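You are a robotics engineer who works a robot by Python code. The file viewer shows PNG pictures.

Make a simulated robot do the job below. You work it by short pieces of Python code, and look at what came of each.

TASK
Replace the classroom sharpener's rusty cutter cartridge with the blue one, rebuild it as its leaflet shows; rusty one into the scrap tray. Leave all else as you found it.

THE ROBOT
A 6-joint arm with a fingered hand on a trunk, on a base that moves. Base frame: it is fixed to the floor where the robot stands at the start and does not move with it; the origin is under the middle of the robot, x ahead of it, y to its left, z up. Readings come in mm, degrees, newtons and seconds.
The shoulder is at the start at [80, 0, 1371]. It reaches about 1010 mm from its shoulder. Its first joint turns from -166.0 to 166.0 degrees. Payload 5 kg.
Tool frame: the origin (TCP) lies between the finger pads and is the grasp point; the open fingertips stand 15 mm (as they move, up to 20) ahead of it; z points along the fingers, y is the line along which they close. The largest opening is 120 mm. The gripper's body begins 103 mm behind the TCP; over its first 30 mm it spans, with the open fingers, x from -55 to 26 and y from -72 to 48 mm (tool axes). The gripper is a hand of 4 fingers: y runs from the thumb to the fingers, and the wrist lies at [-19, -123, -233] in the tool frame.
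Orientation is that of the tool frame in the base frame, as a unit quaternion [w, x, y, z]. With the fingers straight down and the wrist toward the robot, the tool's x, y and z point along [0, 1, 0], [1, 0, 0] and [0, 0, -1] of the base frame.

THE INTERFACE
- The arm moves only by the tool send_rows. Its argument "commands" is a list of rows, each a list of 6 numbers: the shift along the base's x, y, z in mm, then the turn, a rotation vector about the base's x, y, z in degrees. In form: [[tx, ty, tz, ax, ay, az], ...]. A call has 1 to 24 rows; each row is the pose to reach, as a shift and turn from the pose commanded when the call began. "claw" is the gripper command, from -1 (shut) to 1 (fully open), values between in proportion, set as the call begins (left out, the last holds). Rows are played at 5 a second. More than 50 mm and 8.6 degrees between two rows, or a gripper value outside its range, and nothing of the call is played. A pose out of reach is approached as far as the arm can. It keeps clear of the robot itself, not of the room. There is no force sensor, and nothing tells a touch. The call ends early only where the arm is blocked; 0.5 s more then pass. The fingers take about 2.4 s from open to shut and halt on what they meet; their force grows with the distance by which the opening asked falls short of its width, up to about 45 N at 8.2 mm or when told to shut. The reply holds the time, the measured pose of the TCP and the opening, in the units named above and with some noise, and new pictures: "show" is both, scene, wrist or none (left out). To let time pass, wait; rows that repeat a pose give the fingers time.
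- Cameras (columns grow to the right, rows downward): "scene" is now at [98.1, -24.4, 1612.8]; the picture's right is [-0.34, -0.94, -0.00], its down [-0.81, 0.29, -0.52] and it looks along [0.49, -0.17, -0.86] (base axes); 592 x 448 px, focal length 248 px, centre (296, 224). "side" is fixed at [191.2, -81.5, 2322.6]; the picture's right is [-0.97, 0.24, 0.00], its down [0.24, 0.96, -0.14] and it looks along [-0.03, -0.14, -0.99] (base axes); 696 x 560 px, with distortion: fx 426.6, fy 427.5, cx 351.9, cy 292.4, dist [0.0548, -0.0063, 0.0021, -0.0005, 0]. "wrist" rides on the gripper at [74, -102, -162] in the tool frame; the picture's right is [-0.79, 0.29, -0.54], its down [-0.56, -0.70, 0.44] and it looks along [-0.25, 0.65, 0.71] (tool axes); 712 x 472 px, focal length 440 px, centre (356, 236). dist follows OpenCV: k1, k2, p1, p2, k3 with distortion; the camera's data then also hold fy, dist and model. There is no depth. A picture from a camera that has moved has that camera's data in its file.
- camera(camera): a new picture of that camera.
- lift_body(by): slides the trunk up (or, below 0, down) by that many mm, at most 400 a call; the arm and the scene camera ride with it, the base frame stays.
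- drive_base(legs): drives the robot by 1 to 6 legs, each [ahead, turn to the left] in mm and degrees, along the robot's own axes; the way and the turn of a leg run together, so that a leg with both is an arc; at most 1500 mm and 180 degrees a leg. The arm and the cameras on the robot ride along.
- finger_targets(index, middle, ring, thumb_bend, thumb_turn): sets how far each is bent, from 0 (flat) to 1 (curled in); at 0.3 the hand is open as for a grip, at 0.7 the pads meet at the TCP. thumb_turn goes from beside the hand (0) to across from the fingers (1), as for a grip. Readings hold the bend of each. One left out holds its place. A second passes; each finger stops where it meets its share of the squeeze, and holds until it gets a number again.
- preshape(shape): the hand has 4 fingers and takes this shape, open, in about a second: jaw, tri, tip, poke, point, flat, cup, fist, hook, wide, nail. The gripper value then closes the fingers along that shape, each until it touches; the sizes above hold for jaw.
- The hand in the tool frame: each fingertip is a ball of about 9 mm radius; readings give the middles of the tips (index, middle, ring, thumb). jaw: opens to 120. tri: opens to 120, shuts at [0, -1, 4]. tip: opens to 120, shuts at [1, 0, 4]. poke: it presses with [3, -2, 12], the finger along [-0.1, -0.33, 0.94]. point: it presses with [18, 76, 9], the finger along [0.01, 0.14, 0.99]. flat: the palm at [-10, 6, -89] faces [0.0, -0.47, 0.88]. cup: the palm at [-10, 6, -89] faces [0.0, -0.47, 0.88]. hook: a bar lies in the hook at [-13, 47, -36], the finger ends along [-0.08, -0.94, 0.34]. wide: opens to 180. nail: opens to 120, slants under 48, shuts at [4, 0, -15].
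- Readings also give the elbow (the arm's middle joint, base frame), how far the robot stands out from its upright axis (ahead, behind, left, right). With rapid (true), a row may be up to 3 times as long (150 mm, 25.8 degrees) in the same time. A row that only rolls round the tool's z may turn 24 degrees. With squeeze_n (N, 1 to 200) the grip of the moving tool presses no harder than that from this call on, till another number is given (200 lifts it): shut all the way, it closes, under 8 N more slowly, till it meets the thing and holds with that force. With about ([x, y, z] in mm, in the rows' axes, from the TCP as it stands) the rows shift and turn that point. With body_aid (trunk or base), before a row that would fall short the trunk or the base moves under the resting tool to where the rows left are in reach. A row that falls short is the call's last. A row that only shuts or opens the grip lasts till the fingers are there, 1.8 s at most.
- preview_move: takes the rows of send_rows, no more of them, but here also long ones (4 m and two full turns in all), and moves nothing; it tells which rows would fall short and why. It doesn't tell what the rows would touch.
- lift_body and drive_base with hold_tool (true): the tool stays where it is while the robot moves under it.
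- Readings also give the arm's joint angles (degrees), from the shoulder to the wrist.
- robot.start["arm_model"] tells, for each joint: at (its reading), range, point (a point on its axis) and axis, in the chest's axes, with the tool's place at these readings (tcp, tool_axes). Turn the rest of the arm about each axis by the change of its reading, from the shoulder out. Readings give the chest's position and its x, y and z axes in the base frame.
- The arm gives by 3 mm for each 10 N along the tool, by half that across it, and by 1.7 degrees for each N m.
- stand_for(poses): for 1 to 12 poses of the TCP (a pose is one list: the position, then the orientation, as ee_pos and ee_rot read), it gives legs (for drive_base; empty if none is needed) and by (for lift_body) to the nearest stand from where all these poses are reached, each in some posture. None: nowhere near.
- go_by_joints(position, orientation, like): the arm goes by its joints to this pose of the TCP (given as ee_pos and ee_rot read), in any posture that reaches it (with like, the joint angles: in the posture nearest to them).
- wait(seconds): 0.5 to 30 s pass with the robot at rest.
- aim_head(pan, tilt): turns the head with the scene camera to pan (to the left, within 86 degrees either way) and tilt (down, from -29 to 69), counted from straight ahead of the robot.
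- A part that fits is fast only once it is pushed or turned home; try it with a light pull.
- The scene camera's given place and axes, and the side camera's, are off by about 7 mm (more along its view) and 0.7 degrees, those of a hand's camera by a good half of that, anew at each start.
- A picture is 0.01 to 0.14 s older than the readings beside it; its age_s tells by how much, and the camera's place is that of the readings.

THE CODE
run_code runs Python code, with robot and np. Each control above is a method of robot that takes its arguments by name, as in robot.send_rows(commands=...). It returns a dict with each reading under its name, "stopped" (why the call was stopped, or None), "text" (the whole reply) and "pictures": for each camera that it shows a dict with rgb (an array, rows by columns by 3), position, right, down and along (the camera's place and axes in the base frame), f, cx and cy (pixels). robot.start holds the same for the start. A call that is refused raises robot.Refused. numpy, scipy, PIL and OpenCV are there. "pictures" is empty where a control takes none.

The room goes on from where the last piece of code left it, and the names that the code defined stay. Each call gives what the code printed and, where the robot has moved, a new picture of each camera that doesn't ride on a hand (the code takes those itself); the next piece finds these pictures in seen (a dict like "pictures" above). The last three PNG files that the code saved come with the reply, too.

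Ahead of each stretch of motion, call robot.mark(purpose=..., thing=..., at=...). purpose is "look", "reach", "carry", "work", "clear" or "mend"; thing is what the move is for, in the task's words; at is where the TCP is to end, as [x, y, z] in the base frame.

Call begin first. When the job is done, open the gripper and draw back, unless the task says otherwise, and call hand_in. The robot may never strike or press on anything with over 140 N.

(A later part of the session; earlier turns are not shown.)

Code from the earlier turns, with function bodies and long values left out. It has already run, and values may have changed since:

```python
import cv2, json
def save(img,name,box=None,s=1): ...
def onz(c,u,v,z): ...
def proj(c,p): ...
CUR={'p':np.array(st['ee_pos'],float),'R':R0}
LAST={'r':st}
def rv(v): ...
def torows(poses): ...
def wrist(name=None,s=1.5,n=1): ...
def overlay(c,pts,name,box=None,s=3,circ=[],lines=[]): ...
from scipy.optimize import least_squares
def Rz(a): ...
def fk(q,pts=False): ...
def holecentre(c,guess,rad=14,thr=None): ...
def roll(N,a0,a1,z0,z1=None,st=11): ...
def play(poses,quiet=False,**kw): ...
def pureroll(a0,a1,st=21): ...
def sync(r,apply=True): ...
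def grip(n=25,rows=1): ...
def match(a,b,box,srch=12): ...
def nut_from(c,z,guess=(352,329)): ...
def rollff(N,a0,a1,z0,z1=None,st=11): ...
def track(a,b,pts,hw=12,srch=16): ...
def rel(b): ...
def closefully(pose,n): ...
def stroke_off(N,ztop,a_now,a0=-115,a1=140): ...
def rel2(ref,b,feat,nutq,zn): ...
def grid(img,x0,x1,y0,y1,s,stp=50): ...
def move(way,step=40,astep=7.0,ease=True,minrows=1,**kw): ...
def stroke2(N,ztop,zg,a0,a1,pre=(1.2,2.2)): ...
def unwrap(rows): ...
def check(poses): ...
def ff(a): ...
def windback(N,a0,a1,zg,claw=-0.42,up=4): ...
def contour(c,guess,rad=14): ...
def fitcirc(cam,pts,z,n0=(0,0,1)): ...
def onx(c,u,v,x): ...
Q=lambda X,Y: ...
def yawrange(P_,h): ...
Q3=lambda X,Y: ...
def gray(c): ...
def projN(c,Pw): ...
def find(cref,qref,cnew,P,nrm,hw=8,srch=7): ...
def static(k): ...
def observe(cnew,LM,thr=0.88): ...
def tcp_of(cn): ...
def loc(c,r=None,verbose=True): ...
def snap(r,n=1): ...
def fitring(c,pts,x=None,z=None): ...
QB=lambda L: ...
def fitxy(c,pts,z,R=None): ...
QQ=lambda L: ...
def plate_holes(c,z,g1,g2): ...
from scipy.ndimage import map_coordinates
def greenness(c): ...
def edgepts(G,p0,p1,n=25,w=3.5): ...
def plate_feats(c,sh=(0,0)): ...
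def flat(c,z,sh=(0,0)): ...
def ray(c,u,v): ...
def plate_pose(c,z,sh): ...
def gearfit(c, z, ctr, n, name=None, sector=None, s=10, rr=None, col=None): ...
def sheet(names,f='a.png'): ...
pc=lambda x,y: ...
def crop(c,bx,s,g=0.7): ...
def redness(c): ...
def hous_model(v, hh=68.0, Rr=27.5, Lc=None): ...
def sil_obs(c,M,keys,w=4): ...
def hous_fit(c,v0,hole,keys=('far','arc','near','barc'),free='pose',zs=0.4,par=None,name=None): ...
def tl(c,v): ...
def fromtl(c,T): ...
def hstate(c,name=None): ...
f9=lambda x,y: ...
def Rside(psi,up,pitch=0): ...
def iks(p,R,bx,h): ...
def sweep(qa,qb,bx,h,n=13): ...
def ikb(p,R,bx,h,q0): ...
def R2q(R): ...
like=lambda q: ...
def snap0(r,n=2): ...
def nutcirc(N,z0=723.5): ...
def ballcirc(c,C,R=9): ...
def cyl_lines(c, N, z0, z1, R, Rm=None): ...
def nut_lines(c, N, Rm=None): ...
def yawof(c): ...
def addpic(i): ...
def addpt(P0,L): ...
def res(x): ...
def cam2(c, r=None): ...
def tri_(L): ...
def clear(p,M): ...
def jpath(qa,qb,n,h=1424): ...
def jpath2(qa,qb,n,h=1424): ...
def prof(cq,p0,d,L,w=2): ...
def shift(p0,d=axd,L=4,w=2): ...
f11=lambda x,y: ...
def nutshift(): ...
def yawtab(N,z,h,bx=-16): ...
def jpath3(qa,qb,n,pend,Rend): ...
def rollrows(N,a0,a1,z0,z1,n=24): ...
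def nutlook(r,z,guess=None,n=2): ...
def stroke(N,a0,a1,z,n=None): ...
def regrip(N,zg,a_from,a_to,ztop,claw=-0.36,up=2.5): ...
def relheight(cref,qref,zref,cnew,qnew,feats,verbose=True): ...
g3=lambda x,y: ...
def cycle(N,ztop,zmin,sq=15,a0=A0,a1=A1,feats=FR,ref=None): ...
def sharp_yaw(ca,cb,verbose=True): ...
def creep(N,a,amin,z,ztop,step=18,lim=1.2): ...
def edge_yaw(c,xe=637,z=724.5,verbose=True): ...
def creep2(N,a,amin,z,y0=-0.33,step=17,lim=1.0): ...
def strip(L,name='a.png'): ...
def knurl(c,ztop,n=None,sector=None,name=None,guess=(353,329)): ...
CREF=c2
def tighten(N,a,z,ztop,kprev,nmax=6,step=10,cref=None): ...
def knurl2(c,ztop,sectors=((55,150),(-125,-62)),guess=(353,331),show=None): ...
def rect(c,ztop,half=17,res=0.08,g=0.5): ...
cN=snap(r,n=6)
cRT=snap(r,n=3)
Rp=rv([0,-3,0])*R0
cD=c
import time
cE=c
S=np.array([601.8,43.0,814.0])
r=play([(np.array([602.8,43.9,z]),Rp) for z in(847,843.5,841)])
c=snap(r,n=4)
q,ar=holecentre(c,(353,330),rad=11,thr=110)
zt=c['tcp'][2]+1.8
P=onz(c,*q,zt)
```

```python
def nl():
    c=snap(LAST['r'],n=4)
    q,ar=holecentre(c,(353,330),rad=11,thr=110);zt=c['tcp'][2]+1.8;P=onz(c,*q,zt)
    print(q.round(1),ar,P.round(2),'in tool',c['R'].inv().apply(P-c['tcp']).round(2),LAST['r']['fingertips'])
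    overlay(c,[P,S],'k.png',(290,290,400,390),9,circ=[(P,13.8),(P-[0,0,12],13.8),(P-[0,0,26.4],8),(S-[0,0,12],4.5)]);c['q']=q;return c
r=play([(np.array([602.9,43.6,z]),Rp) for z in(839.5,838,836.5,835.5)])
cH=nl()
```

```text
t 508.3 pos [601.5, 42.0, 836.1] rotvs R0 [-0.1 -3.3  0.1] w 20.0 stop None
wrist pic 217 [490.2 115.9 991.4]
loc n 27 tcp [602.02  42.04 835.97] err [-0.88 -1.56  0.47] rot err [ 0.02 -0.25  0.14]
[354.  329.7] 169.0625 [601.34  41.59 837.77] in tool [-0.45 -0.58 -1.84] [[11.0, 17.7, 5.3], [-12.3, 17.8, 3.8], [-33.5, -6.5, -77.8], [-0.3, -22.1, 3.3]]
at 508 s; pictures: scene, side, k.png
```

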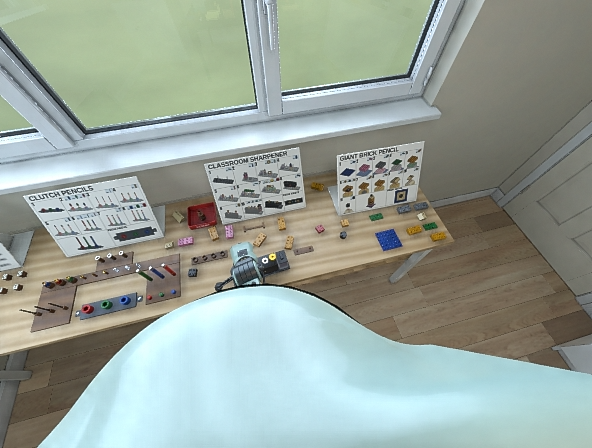

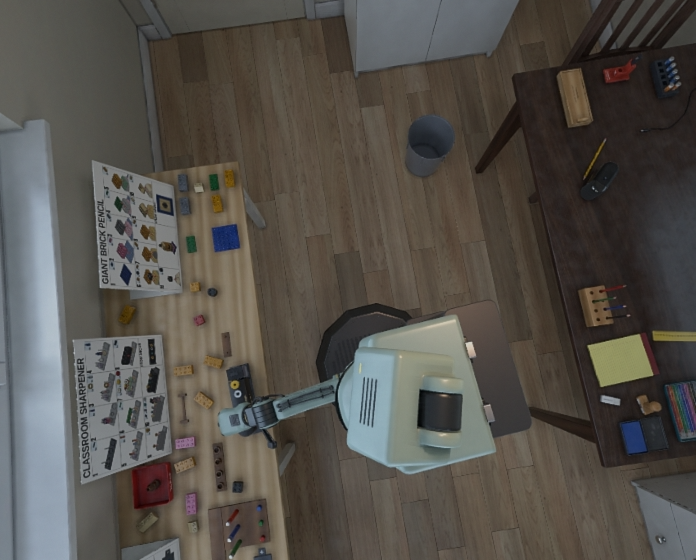

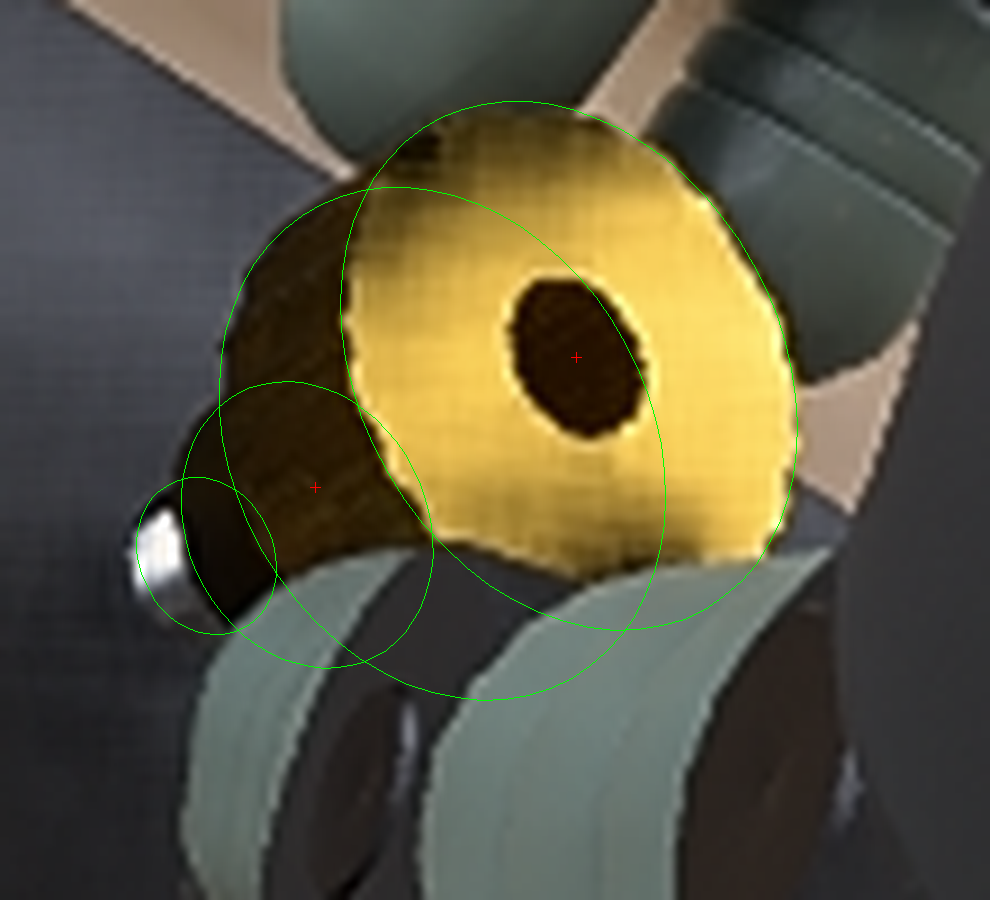

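```python
r=play([(np.array([603.2,44.5,z]),Rp) for z in(835,833.8,832.6)])
cI=nl()
```

```text
t 509.2 pos [602.8, 44.2, 832.5] rotvs R0 [-0.2 -3.2  0.1] w 20.0 stop None
wrist pic 218 [492.8 118.7 988.4]
loc n 26 tcp [603.28  44.3  832.3 ] err [ 0.08 -0.2  -0.3 ] rot err [-0.05 -0.14  0.1 ]
[354.  330.4] 183.6875 [602.26  43.79 834.1 ] in tool [-0.52 -0.92 -1.85] [[11.0, 16.2, 4.8], [-11.6, 17.0, 4.1], [-33.5, -6.5, -77.8], [-0.3, -22.1, 3.3]]
at 509 s; pictures: scene, side, k.png
```

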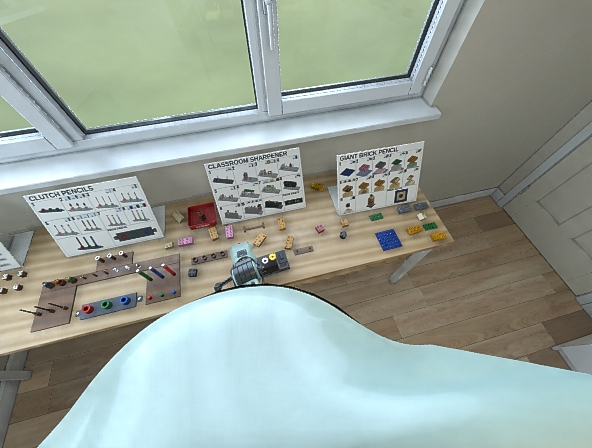

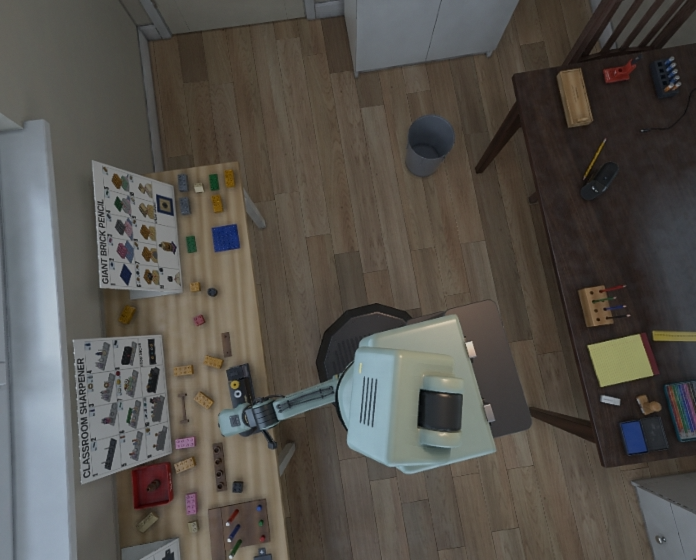

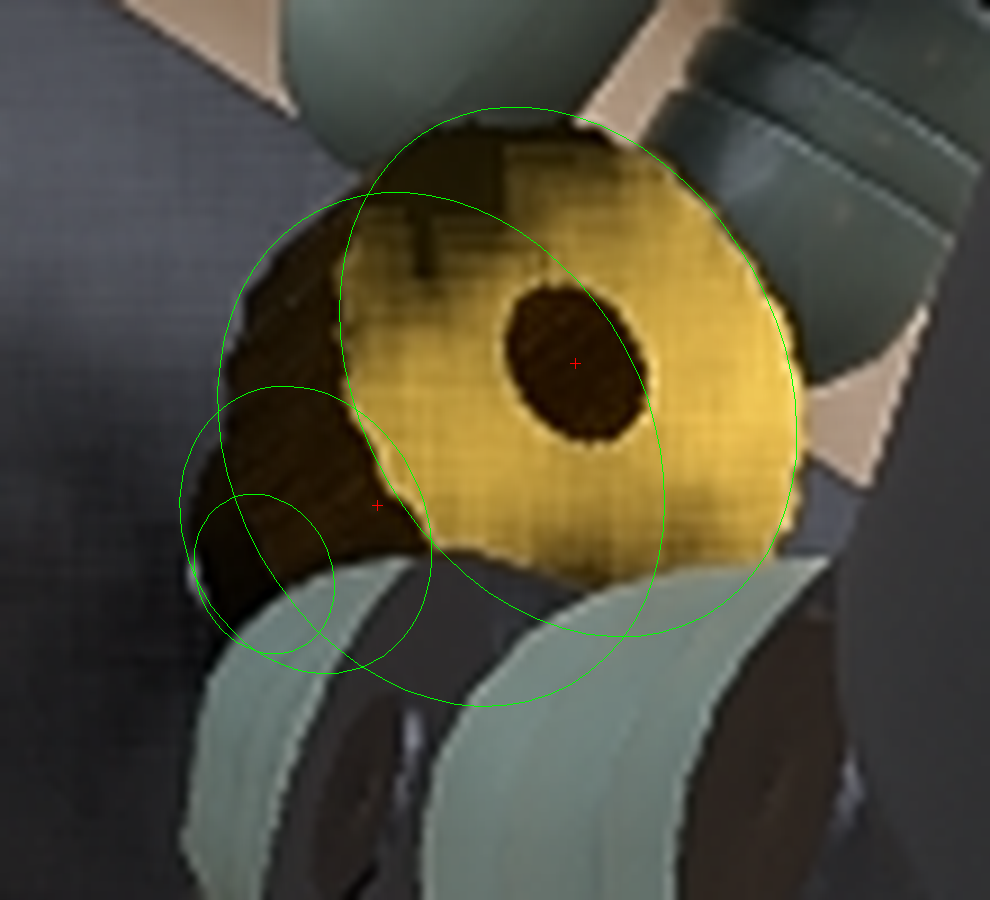

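```python
NL=np.array([601.8,43.2,832.45])
def cone(a,z,off=np.array([0.9,0.6])):
    o=rv([0,0,a]).apply([off[0],off[1],0]);return (np.array([NL[0]+o[0],NL[1]+o[1],z]),rv([0,0,a])*Rp)
for amin in(-120,-128,-134,-140,-146):
    rows=[cone(amin*k/20,829.5) for k in range(21)]
    print(amin,robot.preview_move(commands=unwrap(torows(rows)))['text'][:160])
for lim in(-126,-130,-134,-140,150,156,160,164,170):
    rows=[(np.array([NL[0],NL[1],830.]),Rz(lim*k/20)) for k in range(21)]
    print(lim,robot.preview_move(commands=unwrap(torows(rows)))['text'][:160])
```

```text
-120 every row is in reach
fingertips at the last pose, as now bent (base frame): [[604.0, 22.0, 825.0], [583.0, 33.0, 826.0], [579.0, 67.0, 907.0], [613.0, 61.0, 82
-128 every row is in reach
fingertips at the last pose, as now bent (base frame): [[601.0, 22.0, 825.0], [582.0, 36.0, 826.0], [582.0, 70.0, 907.0], [615.0, 59.0, 82
-134 every row is in reach
fingertips at the last pose, as now bent (base frame): [[599.0, 23.0, 825.0], [581.0, 38.0, 826.0], [585.0, 72.0, 907.0], [617.0, 58.0, 82
-140 every row is in reach
fingertips at the last pose, as now bent (base frame): [[596.0, 23.0, 825.0], [581.0, 40.0, 826.0], [588.0, 74.0, 907.0], [618.0, 56.0, 82
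-146 every row is in reach
fingertips at the last pose, as now bent (base frame): [[594.0, 24.0, 825.0], [581.0, 42.0, 826.0], [592.0, 75.0, 907.0], [620.0, 54.0, 82
-126 every row is in reach
fingertips at the last pose, as now bent (base frame): [[602.0, 24.0, 825.0], [582.0, 36.0, 826.0], [579.0, 67.0, 908.0], [615.0, 61.0, 82
-130 every row is in reach
fingertips at the last pose, as now bent (base frame): [[600.0, 24.0, 825.0], [582.0, 38.0, 826.0], [581.0, 69.0, 908.0], [616.0, 60.0, 82
-134 every row is in reach
fingertips at the last pose, as now bent (base frame): [[599.0, 24.0, 825.0], [582.0, 39.0, 826.0], [583.0, 70.0, 908.0], [617.0, 59.0, 82
-140 every row is in reach
fingertips at the last pose, as now bent (base frame): [[597.0, 24.0, 825.0], [581.0, 41.0, 826.0], [585.0, 72.0, 908.0], [619.0, 57.0, 82
150 every row is in reach
fingertips at the last pose, as now bent (base frame): [[583.0, 41.0, 825.0], [593.0, 62.0, 826.0], [624.0, 68.0, 908.0], [621.0, 32.0, 82
156 every row is in reach
fingertips at the last pose, as now bent (base frame): [[583.0, 39.0, 825.0], [591.0, 61.0, 826.0], [621.0, 71.0, 908.0], [622.0, 34.0, 82
160 every row is in reach
fingertips at the last pose, as now bent (base frame): [[583.0, 38.0, 825.0], [590.0, 60.0, 826.0], [619.0, 72.0, 908.0], [623.0, 35.0, 82
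164 every row is in reach
fingertips at the last pose, as now bent (base frame): [[584.0, 37.0, 825.0], [589.0, 59.0, 826.0], [617.0, 73.0, 908.0], [623.0, 37.0, 82
170 every row is in reach
fingertips at the last pose, as now bent (base frame): [[584.0, 35.0, 825.0], [587.0, 58.0, 826.0], [614.0, 74.0, 908.0], [624.0, 39.0, 82
at 509 s; pictures: scene, side
```

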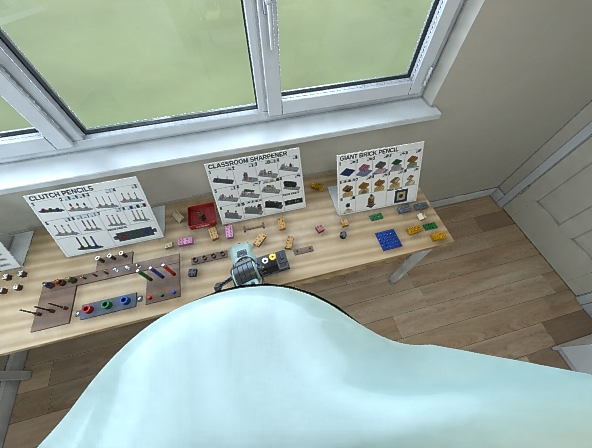

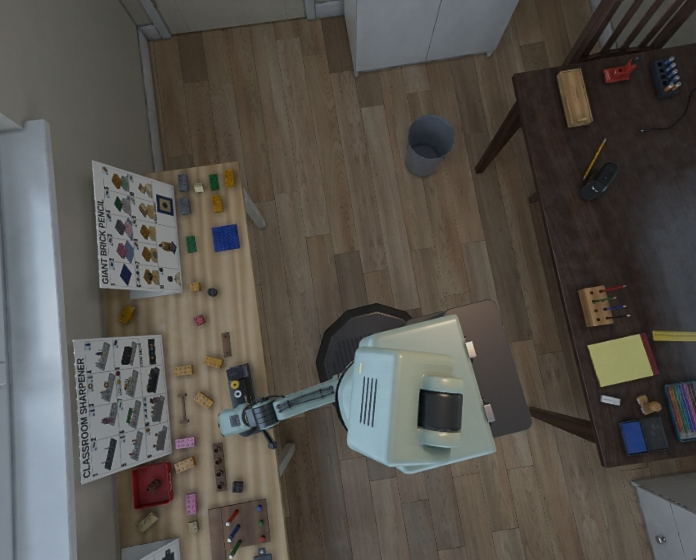

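```python
ps,M=fk(np.array([-5.2,-10,97,-4.2,-47.1,6.4]));print(ps, 832.5-ps[2])
h=832.5-ps[2]
T=yawtab(NL,830,h,bx=82.5)
for a_ in sorted(T):
    if abs(a_)>=120 or a_%30==0: print(a_,T[a_].round(1))
T2=yawtab([601.7,-74.9],828,h,bx=82.5)
print('right',T2[-160].round(1),T2[150].round(1))
```

```text
[ 518.54076831   48.03751302 -690.19534042] 1522.6953404222422
-195 [  -3.    32.2   40.9   11.3 -108.4  198.2]
-190 [  -4.1   32.5   40.3    8.9 -108.8  194.3]
-185 [  -5.2   32.7   40.     6.5 -109.1  190.3]
-180 [  -6.3   32.7   40.     4.  -109.5  186.4]
-175 [  -7.4   32.4   40.5    1.6 -109.9  182.5]
-170 [  -8.5   32.    41.2   -0.9 -110.2  178.5]
-165 [  -9.6   31.4   42.3   -3.5 -110.5  174.5]
-160 [ -10.7   30.6   43.6   -6.  -110.8  170.4]
-155 [ -11.7   29.7   45.2   -8.5 -111.   166.3]
-150 [ -12.8   28.7   47.   -11.  -111.1  162.1]
-145 [ -13.8   27.6   49.   -13.5 -111.1  157.8]
-140 [ -14.7   26.3   51.1  -16.  -110.9  153.5]
-135 [ -15.7   25.    53.2  -18.3 -110.5  149.2]
-130 [ -16.6   23.6   55.5  -20.7 -110.   144.8]
-125 [ -17.4   22.2   57.8  -22.9 -109.3  140.5]
-120 [ -18.2   20.7   60.1  -25.  -108.4  136.1]
-90 [-21.6  11.   74.1 -34.5 -98.8 110.4]
-60 [-21.2   1.5  86.  -36.8 -82.7  84.5]
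-30 [-15.2  -6.   93.9 -28.6 -63.1  52.7]
0 [ -4.3  -8.4  96.3  -3.3 -51.    5.5]
30 [  5.9  -4.6  92.6  24.3 -58.9 -43.1]
60 [ 10.5   3.5  83.6  35.8 -76.1 -75.9]
90 [   9.9   13.2   71.1   36.4  -91.3 -101.3]
120 [   5.9   22.7   57.    29.9 -101.8 -125.5]
125 [   5.1   24.1   54.7   28.2 -103.  -129.6]
130 [   4.2   25.5   52.5   26.4 -104.1 -133.7]
135 [   3.2   26.7   50.3   24.5 -105.  -137.7]
140 [   2.2   28.    48.3   22.5 -105.8 -141.8]
145 [   1.2   29.1   46.4   20.4 -106.5 -145.8]
150 [   0.2   30.1   44.7   18.3 -107.1 -149.9]
155 [  -0.9   30.9   43.2   16.  -107.6 -153.9]
160 [  -2.    31.6   41.9   13.7 -108.  -157.9]
165 [  -3.    32.2   40.9   11.3 -108.4 -161.8]
170 [  -4.1   32.5   40.3    8.9 -108.8 -165.7]
175 [  -5.2   32.7   40.     6.5 -109.1 -169.7]
180 [  -6.3   32.7   40.     4.  -109.5 -173.6]
185 [  -7.4   32.4   40.5    1.6 -109.9 -177.5]
190 [  -8.5   32.    41.2   -0.9 -110.2 -181.5]
195 [  -9.6   31.4   42.3   -3.5 -110.5 -185.5]
right [   1.5   28.6   46.9  -13.6 -110.   157.8] [  12.2   33.6   38.    11.1 -106.9 -162.3]
at 509 s; pictures: none, as the robot has not moved
```

```python
robot.mark(purpose='work',thing='second thumb nut on the left stud',at=[602.5,43.6,829.5])
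r=play([(np.array([602.9,44.0,z]),Rp) for z in(831.4,830.4,829.7)],squeeze_n=11)
cJ=nl()
q=cJ['q'];oo,d=ray(cJ,*q);t=((NL-oo)[:2]@d[:2])/(d[:2]@d[:2]);print('top by axis',(oo+d*t).round(2))
```

```text
t 509.8 pos [602.6, 43.2, 831.5] rotvs R0 [-0.2 -3.4  0.1] w 17.1 stop None
wrist pic 219 [491.  117.  985.9]
loc n 27 tcp [602.63  43.21 830.75] err [-0.27 -0.79  1.05] rot err [-0.03 -0.32  0.1 ]
[353.9 330.7] 174.75 [601.41  42.68 832.55] in tool [-0.52 -1.11 -1.87] [[12.6, 16.4, 4.9], [-11.1, 17.4, 3.7], [-33.5, -6.5, -77.8], [-0.4, -22.0, 3.5]]
top by axis [601.44  42.66 832.51]
at 510 s; pictures: scene, side, k.png
```

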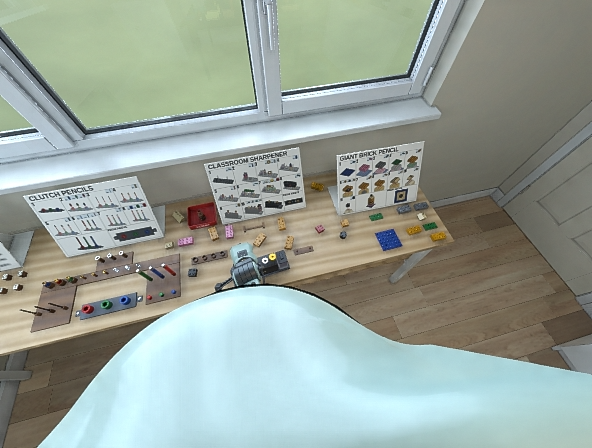

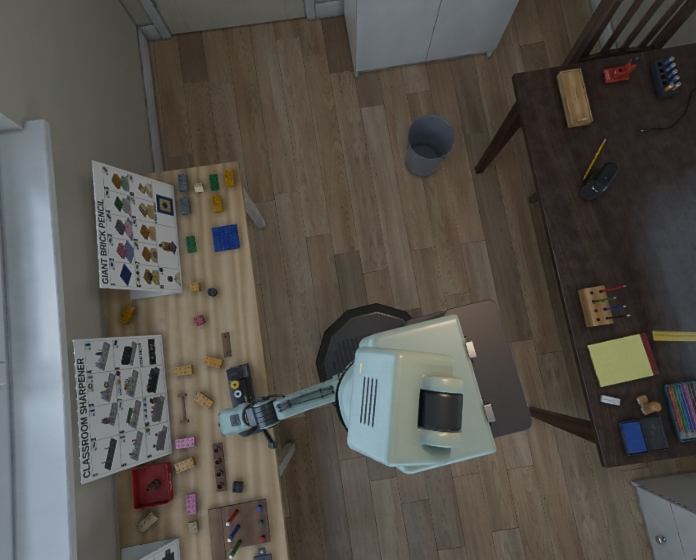

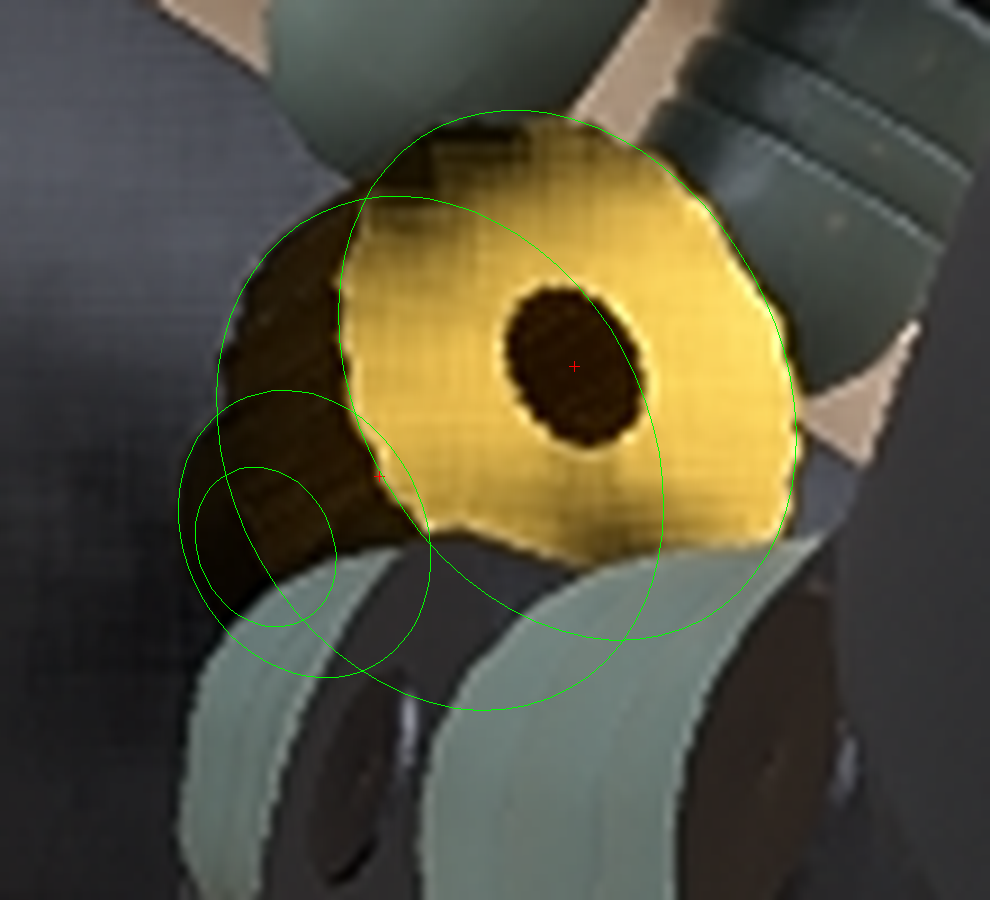

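```python
NL=np.array([601.7,43.2,832.45]);N=NL.copy()
n=19;w_=np.ones(n);w_[0]=0.6;w_[-1]=0.5;t=np.cumsum(w_)/w_.sum()
rows=[cone(-148*k,829.6-0.7*k,np.array([1.0,0.6])) for k in t];check(rows)
r=play(rows);print(r['fingertips'],r['joint angles'])
cK=snap(r,n=3);q,ar=holecentre(cK,(353,330),rad=11);print(q.round(1),ar,onz(cK,*q,832).round(2))
save(cK['rgb'],'w.png',None,1.5)
```

```text
t 514.1 pos [601.5, 42.9, 829.9] rotvs R0 [  -4.    -1.4 -147.7] w 17.9 stop None
[[12.3, 15.0, 4.5], [-10.6, 15.7, 3.3], [-33.5, -6.5, -77.8], [0.0, -22.1, 3.2]] [-14.0, 31.5, 0.0, 40.9, -12.7, -110.8, 161.2]
wrist pic 220 [734.3  41.2 985.7]
loc n 0 tcp [601.26  43.92 829.78] err [0.09 1.76 0.88] rot err [-0.25  0.07  0.12]
[354.4 330.9] 214.875 [602.14  45.18 832.  ]
at 514 s; pictures: scene, side, w.png
```

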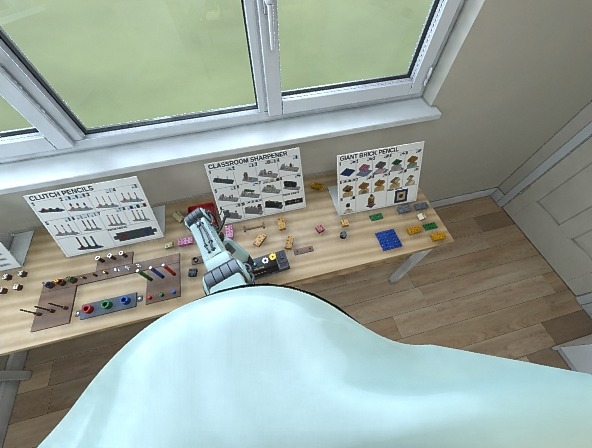

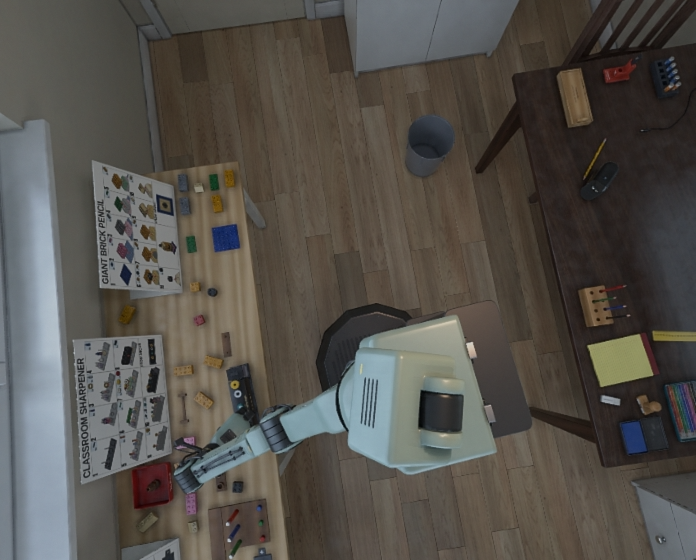

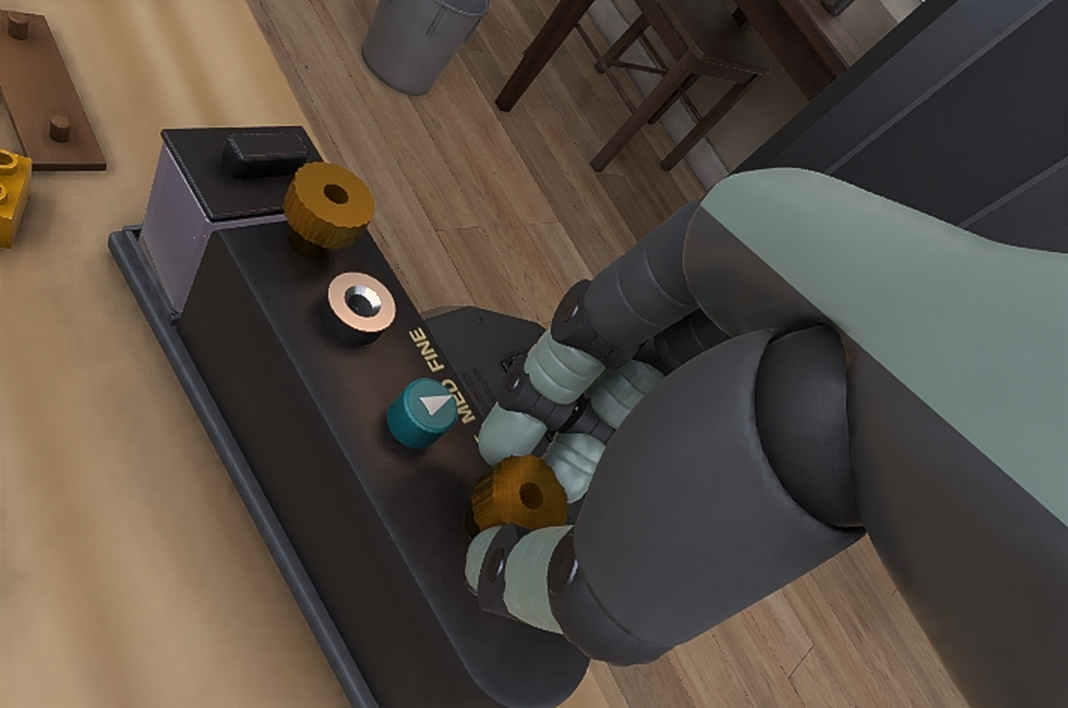

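```python
AL0,AL1=160,-150
r,c1,c2=regrip(NL,829.8,-148,AL0,832.0,claw=-0.36,up=2.5)
print(r['joint angles'])
REFL=c2;REFLQ=c2['q']
save(c2['rgb'],'w.png',None,1.5);save(c1['rgb'],'w1.png',None,1.5)
```

```text
wrist pic 221 [732.8  36.4 984.6]
loc n 0 tcp [600.11  41.01 828.97] err [-1.06 -1.15 -0.93] rot err [0.16 0.22 0.09]
hole px [360.3 331.8] 392 N [598.96  44.04 832.  ] in tool [-3.19 -0.47 -3.04]
t 520.1 pos [600.8, 43.1, 829.0] rotvs R0 [  0.3  -0.3 160. ] w 39.8 stop None
wrist pic 222 [673.2 -60.8 990. ]
loc n 0 tcp [601.55  43.74 828.82] err [-0.15  0.54 -0.98] rot err [ 0.21  0.18 -0.05]
hole px [356.  329.6] 220 N [602.59  44.15 832.  ] in tool [-0.75 -0.83 -3.18]
[-2.3, 31.6, 0.0, 42.0, 13.9, -108.2, -157.9]
at 520 s; pictures: scene, side, w.png, w1.png
```

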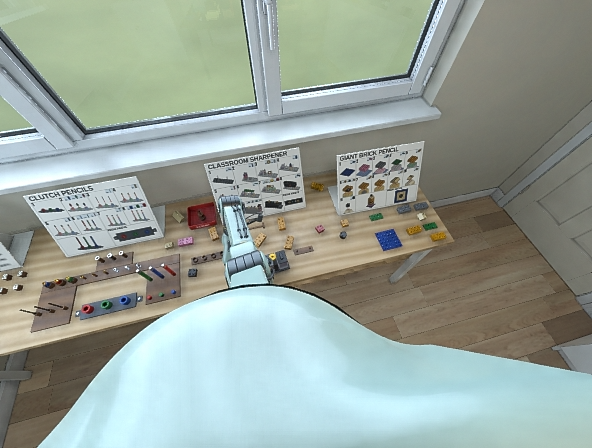

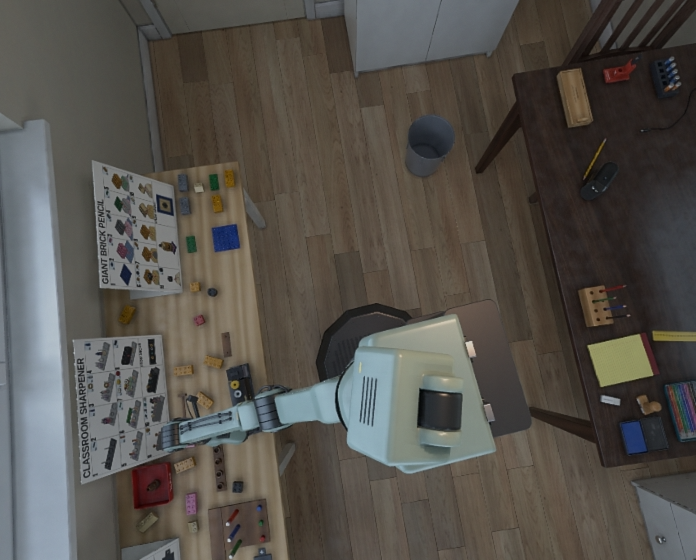

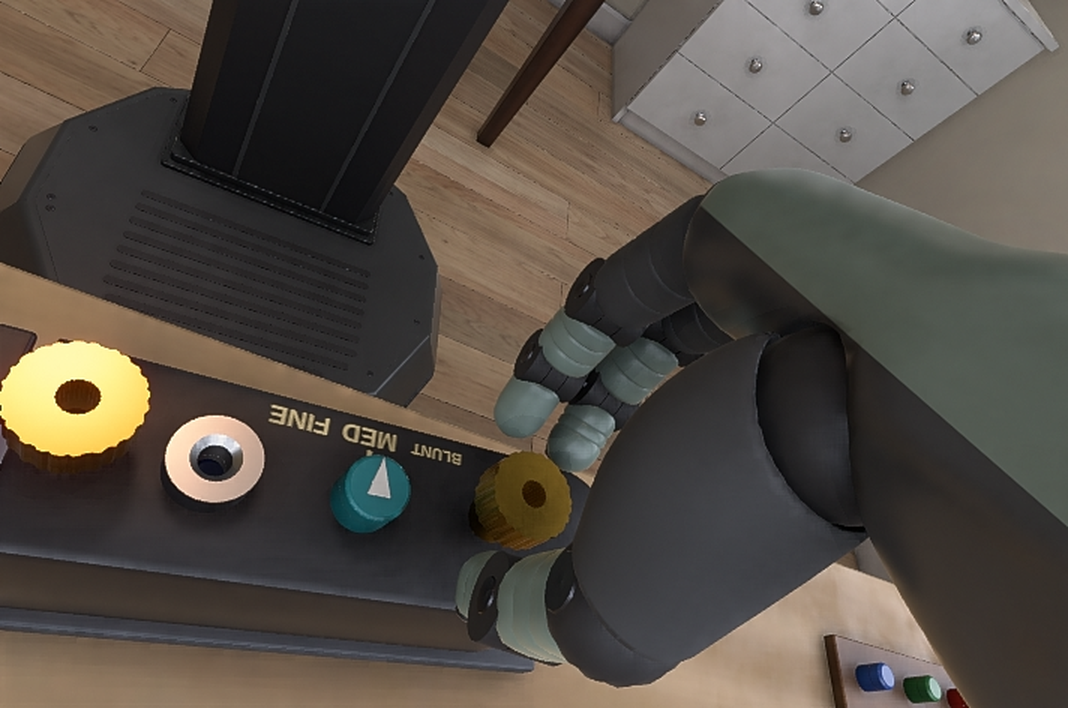

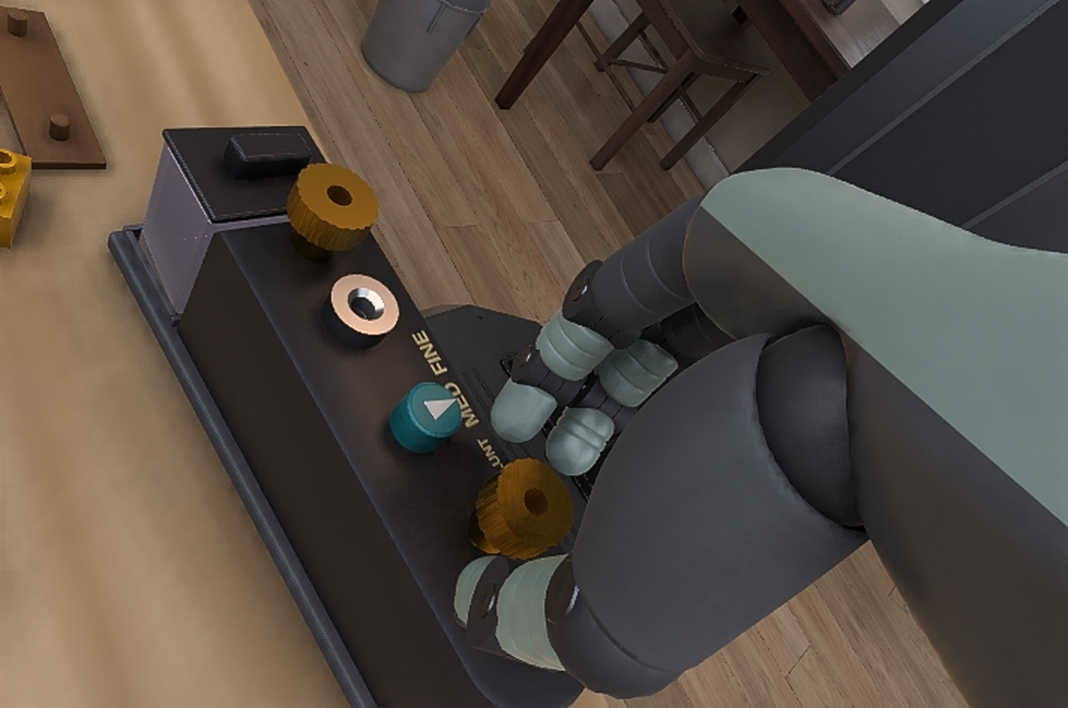

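```python
FL=[((213,282),802,7),((187,277),802,7),((257,294),802,7),((235,289),802,7),((302,305),802,6),((280,300),802,6),((253,320),815.3,8),((142,305),811,10),((51,264),827.4,12),((350,442),735,8)]
def hole2(c,guess=(355,330)):
    # ellipse fit on sub-pixel edge points of the bore
    G=cv2.GaussianBlur(c['rgb'][...,:2].astype(np.float32).sum(2),(0,0),0.6);q=np.array(guess,float)
    for it in range(3):
        pts=[]
        for th in np.linspace(0,2*np.pi,48,endpoint=False):
            rr=np.arange(3.5,12,0.1);v=map_coordinates(G,[q[1]+rr*np.sin(th)-.5,q[0]+rr*np.cos(th)-.5],order=1);g=v[6:]-v[:-6];k=g.argmax()
            pts.append(q+rr[k+3]*np.array([np.cos(th),np.sin(th)]))
        pts=np.array(pts)
        def f(x):
            d=pts-x[:2];u=d@[np.cos(x[4]),np.sin(x[4])];w=d@[-np.sin(x[4]),np.cos(x[4])];return (np.hypot(u/x[2],w/x[3])-1)*8
        o=least_squares(f,[*q,9,7,1.0],loss='cauchy',f_scale=0.3);q=o.x[:2]
    return q,o.x[2:4].round(1),np.median(np.abs(o.fun)).round(2)
REFL=snap(r,n=5)
print(hole2(REFL),REFLQ);REFLQ=hole2(REFL)[0]
overlay(REFL,[onz(REFL,*REFLQ,832)]+[onz(REFL,*f[0],f[1]) for f in FL],'k.png',(20,230,400,460),3)
```

```text
wrist pic 223 [673.2 -60.8 990. ]
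loc n 0 tcp [601.55  43.74 828.82] err [-0.15  0.54 -0.98] rot err [ 0.21  0.18 -0.05]
(array([356.12152489, 329.46431074]), array([9.5, 7.5]), np.float64(0.16)) [356.01880154 329.61447967]
at 520 s; pictures: k.png
```

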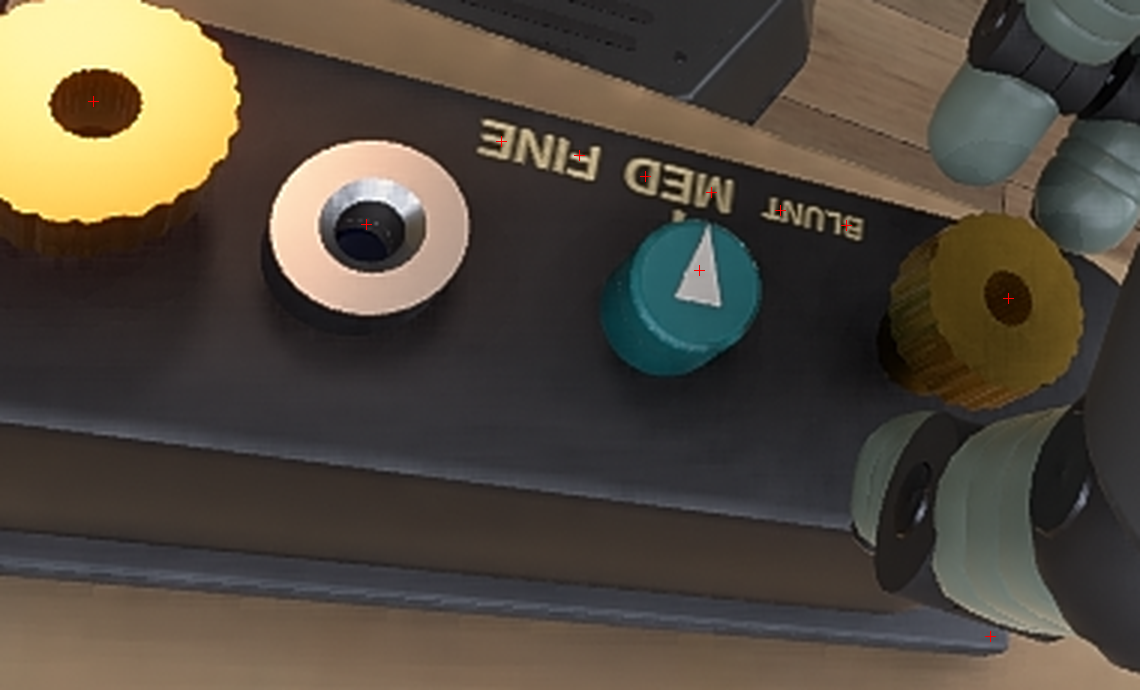

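```python
def cycleL(ztop,sq=15,zmin=826.8,a1=AL1):
    zg=CUR['p'][2]
    r=play([(CUR['p'].copy(),CUR['R'])],claw=-1,squeeze_n=sq,quiet=True)
    rows=stroke(NL,AL0,a1,max(zg-1.0,zmin),n=23);check(rows)
    r=play(rows);print(r['fingertips'][:2],r['fingertips'][3]);ce=nutlook(r,ztop-1.03,(353,329))
    zn=max(ztop-1.03-2.0,zmin+0.6)
    r,c1,c2=regrip(NL,zn,a1,AL0,ztop-1.03,up=max(2.5,831.3-zn))
    c2=snap(r,n=4);q=hole2(c2,c2['q'] if 'q' in c2 else (355,330));print(q)
    z=relheight(REFL,REFLQ,832.0,c2,q[0],FL)
    return r,z,ce,c1,c2
r,zL,ce,c1,c2=cycleL(832.0,sq=13)
save(c2['rgb'],'w.png',None,1.5)
```

```text
t 527.9 pos [602.3, 43.6, 828.2] rotvs R0 [-1.000e-01 -3.000e-01 -1.497e+02] w 20.9 stop None
[[11.4, 17.1, 4.0], [-11.8, 16.8, 3.9]] [-0.2, -19.6, 2.5]
wrist pic 224 [728.5  32.7 990. ]
loc n 0 tcp [602.77  44.27 828.04] err [ 1.07  1.07 -0.76] rot err [-0.22 -0.06  0.25]
hole px [356.3 332.8] 323 N [603.75  46.57 830.97] in tool [-1.48 -2.   -2.94]
wrist pic 225 [727.   32.7 990.4]
loc n 0 tcp [602.13  44.65 828.69] err [ 0.43  1.45 -1.11] rot err [-0.07 -0.02  0.21]
hole px [354.7 329.1] 220 N [602.26  45.23 830.97] in tool [-0.44 -0.41 -2.28]
t 534.1 pos [602.0, 43.1, 828.6] rotvs R0 [ 1.000e-01 -1.000e-01  1.602e+02] w 40.8 stop None
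wrist pic 226 [671.4 -62.8 992.2]
loc n 0 tcp [601.26  42.52 829.58] err [-0.44 -0.68  0.61] rot err [0.07 0.06 0.15]
hole px [354.3 331.5] 223 N [602.58  43.19 830.97] in tool [-1.07 -1.02 -1.39]
wrist pic 227 [671.4 -62.8 992.2]
loc n 0 tcp [601.26  42.52 829.58] err [-0.44 -0.68  0.61] rot err [0.07 0.06 0.15]
(array([354.4368537 , 331.39434707]), array([9.5, 7.4]), np.float64(0.14))
n 10 rms 0.12 sharpener moved [ 0.21 -1.26  0.43 -0.04  0.01 -0.01] nut z 831.01 side 0.01
at 534 s; pictures: scene, side, w.png
```

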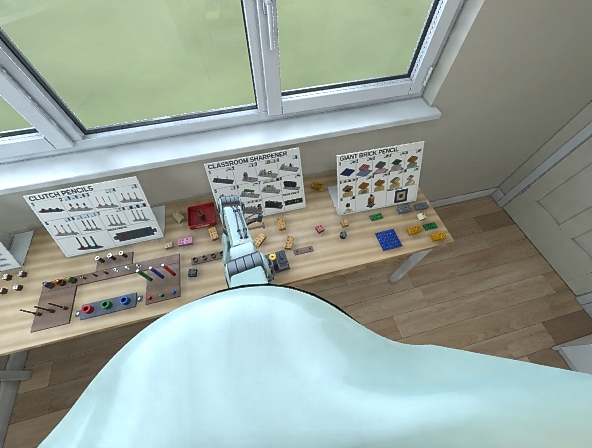

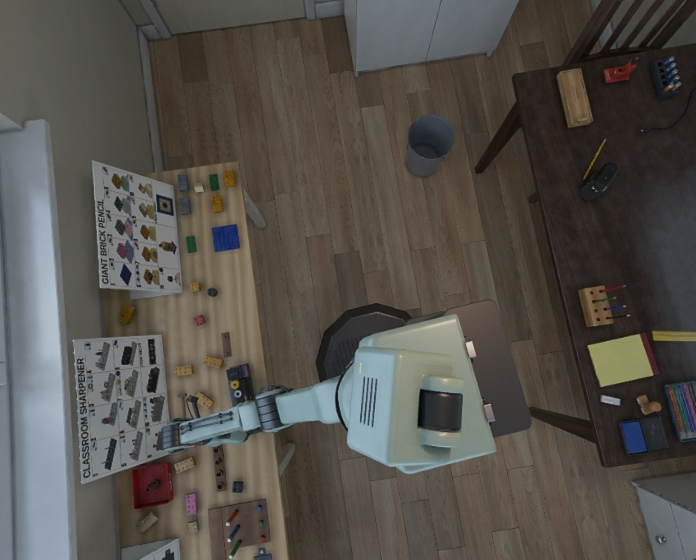

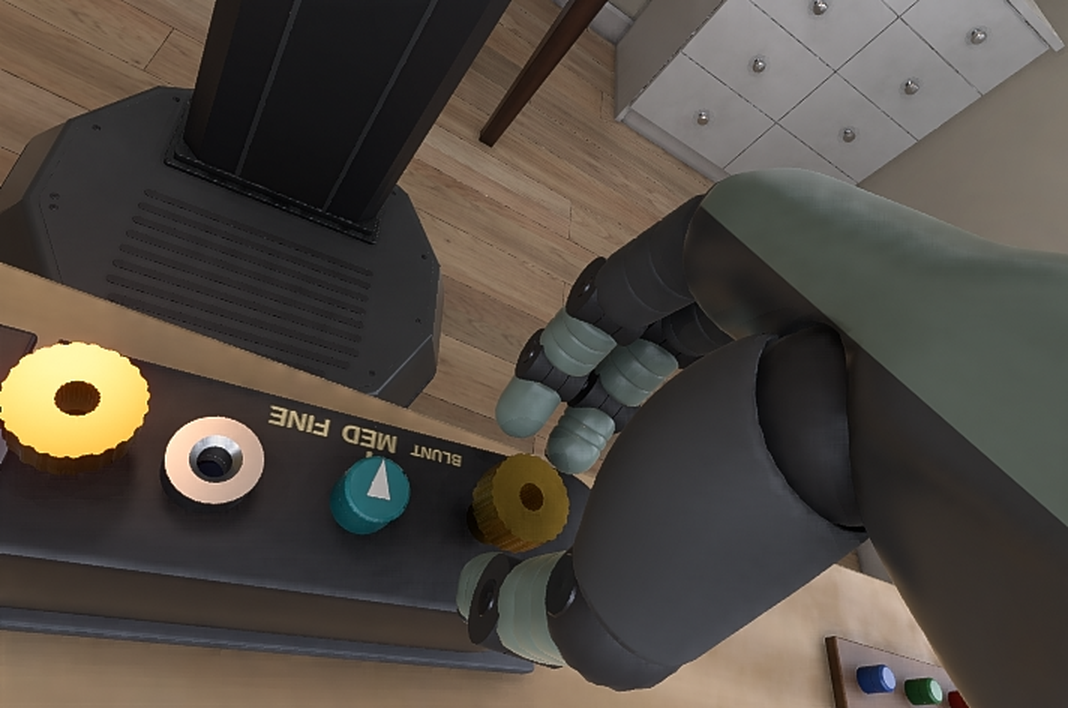

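```python
for k in range(2):
    z0=zL
    r,zL,ce,c1,c2=cycleL(zL,sq=15)
    print('---- down',round(z0-zL,2))
    if not 0.7<z0-zL<1.4: break
save(c2['rgb'],'w.png',None,1.5)
```

```text
t 541.0 pos [601.1, 43.5, 827.4] rotvs R0 [   0.    -0.9 -149.7] w 20.3 stop None
[[12.1, 16.4, 4.0], [-11.3, 16.4, 4.0]] [-0.5, -19.8, 3.0]
wrist pic 228 [726.5  32.4 989.6]
loc n 0 tcp [601.11  43.51 827.44] err [-0.59  0.31 -0.53] rot err [-0.65 -0.12  0.19]
hole px [356.5 333.3] 338 N [601.86  46.1  829.98] in tool [-1.83 -1.94 -2.57]
wrist pic 229 [728.7  31.  991. ]
loc n 0 tcp [603.19  42.41 828.59] err [ 1.49 -0.79 -0.38] rot err [-0.12  0.01  0.26]
hole px [357.4 333.8] 292 N [602.72  45.5  829.98] in tool [-2.9  -1.15 -1.39]
t 547.1 pos [602.4, 43.1, 827.3] rotvs R0 [  0.   -0.2 160. ] w 39.5 stop None
wrist pic 230 [672.7 -61.6 989.3]
loc n 0 tcp [602.36  43.17 827.4 ] err [ 0.66 -0.03 -0.58] rot err [ 0.11 -0.06  0.05]
hole px [355.8 329.7] 221 N [603.2   43.85 829.98] in tool [-0.93 -0.55 -2.58]
wrist pic 231 [672.7 -61.6 989.3]
loc n 0 tcp [602.36  43.17 827.4 ] err [ 0.66 -0.03 -0.58] rot err [ 0.11 -0.06  0.05]
(array([355.82216238, 329.56368993]), array([9.6, 7.4]), np.float64(0.14))
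n 10 rms 0.22 sharpener moved [ 0.61 -0.22 -0.01 -0.06  0.01 -0.03] nut z 829.87 side 0.05
---- down 1.14
t 554.3 pos [604.3, 43.2, 826.7] rotvs R0 [   0.2   -0.2 -149.7] w 17.8 stop None
[[12.0, 15.9, 4.2], [-11.4, 16.6, 4.0]] [-0.6, -19.8, 2.7]
wrist pic 232 [728.4  30.6 989.8]
loc n 0 tcp [603.91  43.12 827.05] err [ 2.21 -0.08  0.07] rot err [-0.16 -0.23  0.19]
hole px [357.3 333.6] 348 N [603.74  46.11 828.84] in tool [-2.66 -1.36 -1.79]
wrist pic 233 [727.4  31.3 991.8]
loc n 0 tcp [602.01  43.64 829.41] err [0.31 0.44 1.43] rot err [ 0.   -0.12  0.2 ]
hole px [353.7 331. ] 221 N [600.98  44.9  828.84] in tool [-1.61  0.26  0.57]
t 560.3 pos [601.3, 44.2, 828.6] rotvs R0 [-3.000e-01 -1.000e-01  1.602e+02] w 39.0 stop None
wrist pic 234 [671.7 -60.  990.3]
loc n 0 tcp [601.48  44.34 828.36] err [-0.22  1.14  0.96] rot err [-0.01 -0.23  0.13]
hole px [354.  331.3] 223 N [602.35  45.43 828.84] in tool [-1.32 -0.45 -0.47]
wrist pic 235 [671.7 -60.  990.3]
loc n 0 tcp [601.48  44.34 828.36] err [-0.22  1.14  0.96] rot err [-0.01 -0.23  0.13]
(array([354.08900819, 331.12198559]), array([9.4, 7.5]), np.float64(0.15))
n 10 rms 0.12 sharpener moved [ 0.36  0.42  1.37  0.01 -0.05 -0.04] nut z 828.82 side 0.05
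---- down 1.05
at 560 s; pictures: scene, side, w.png
```

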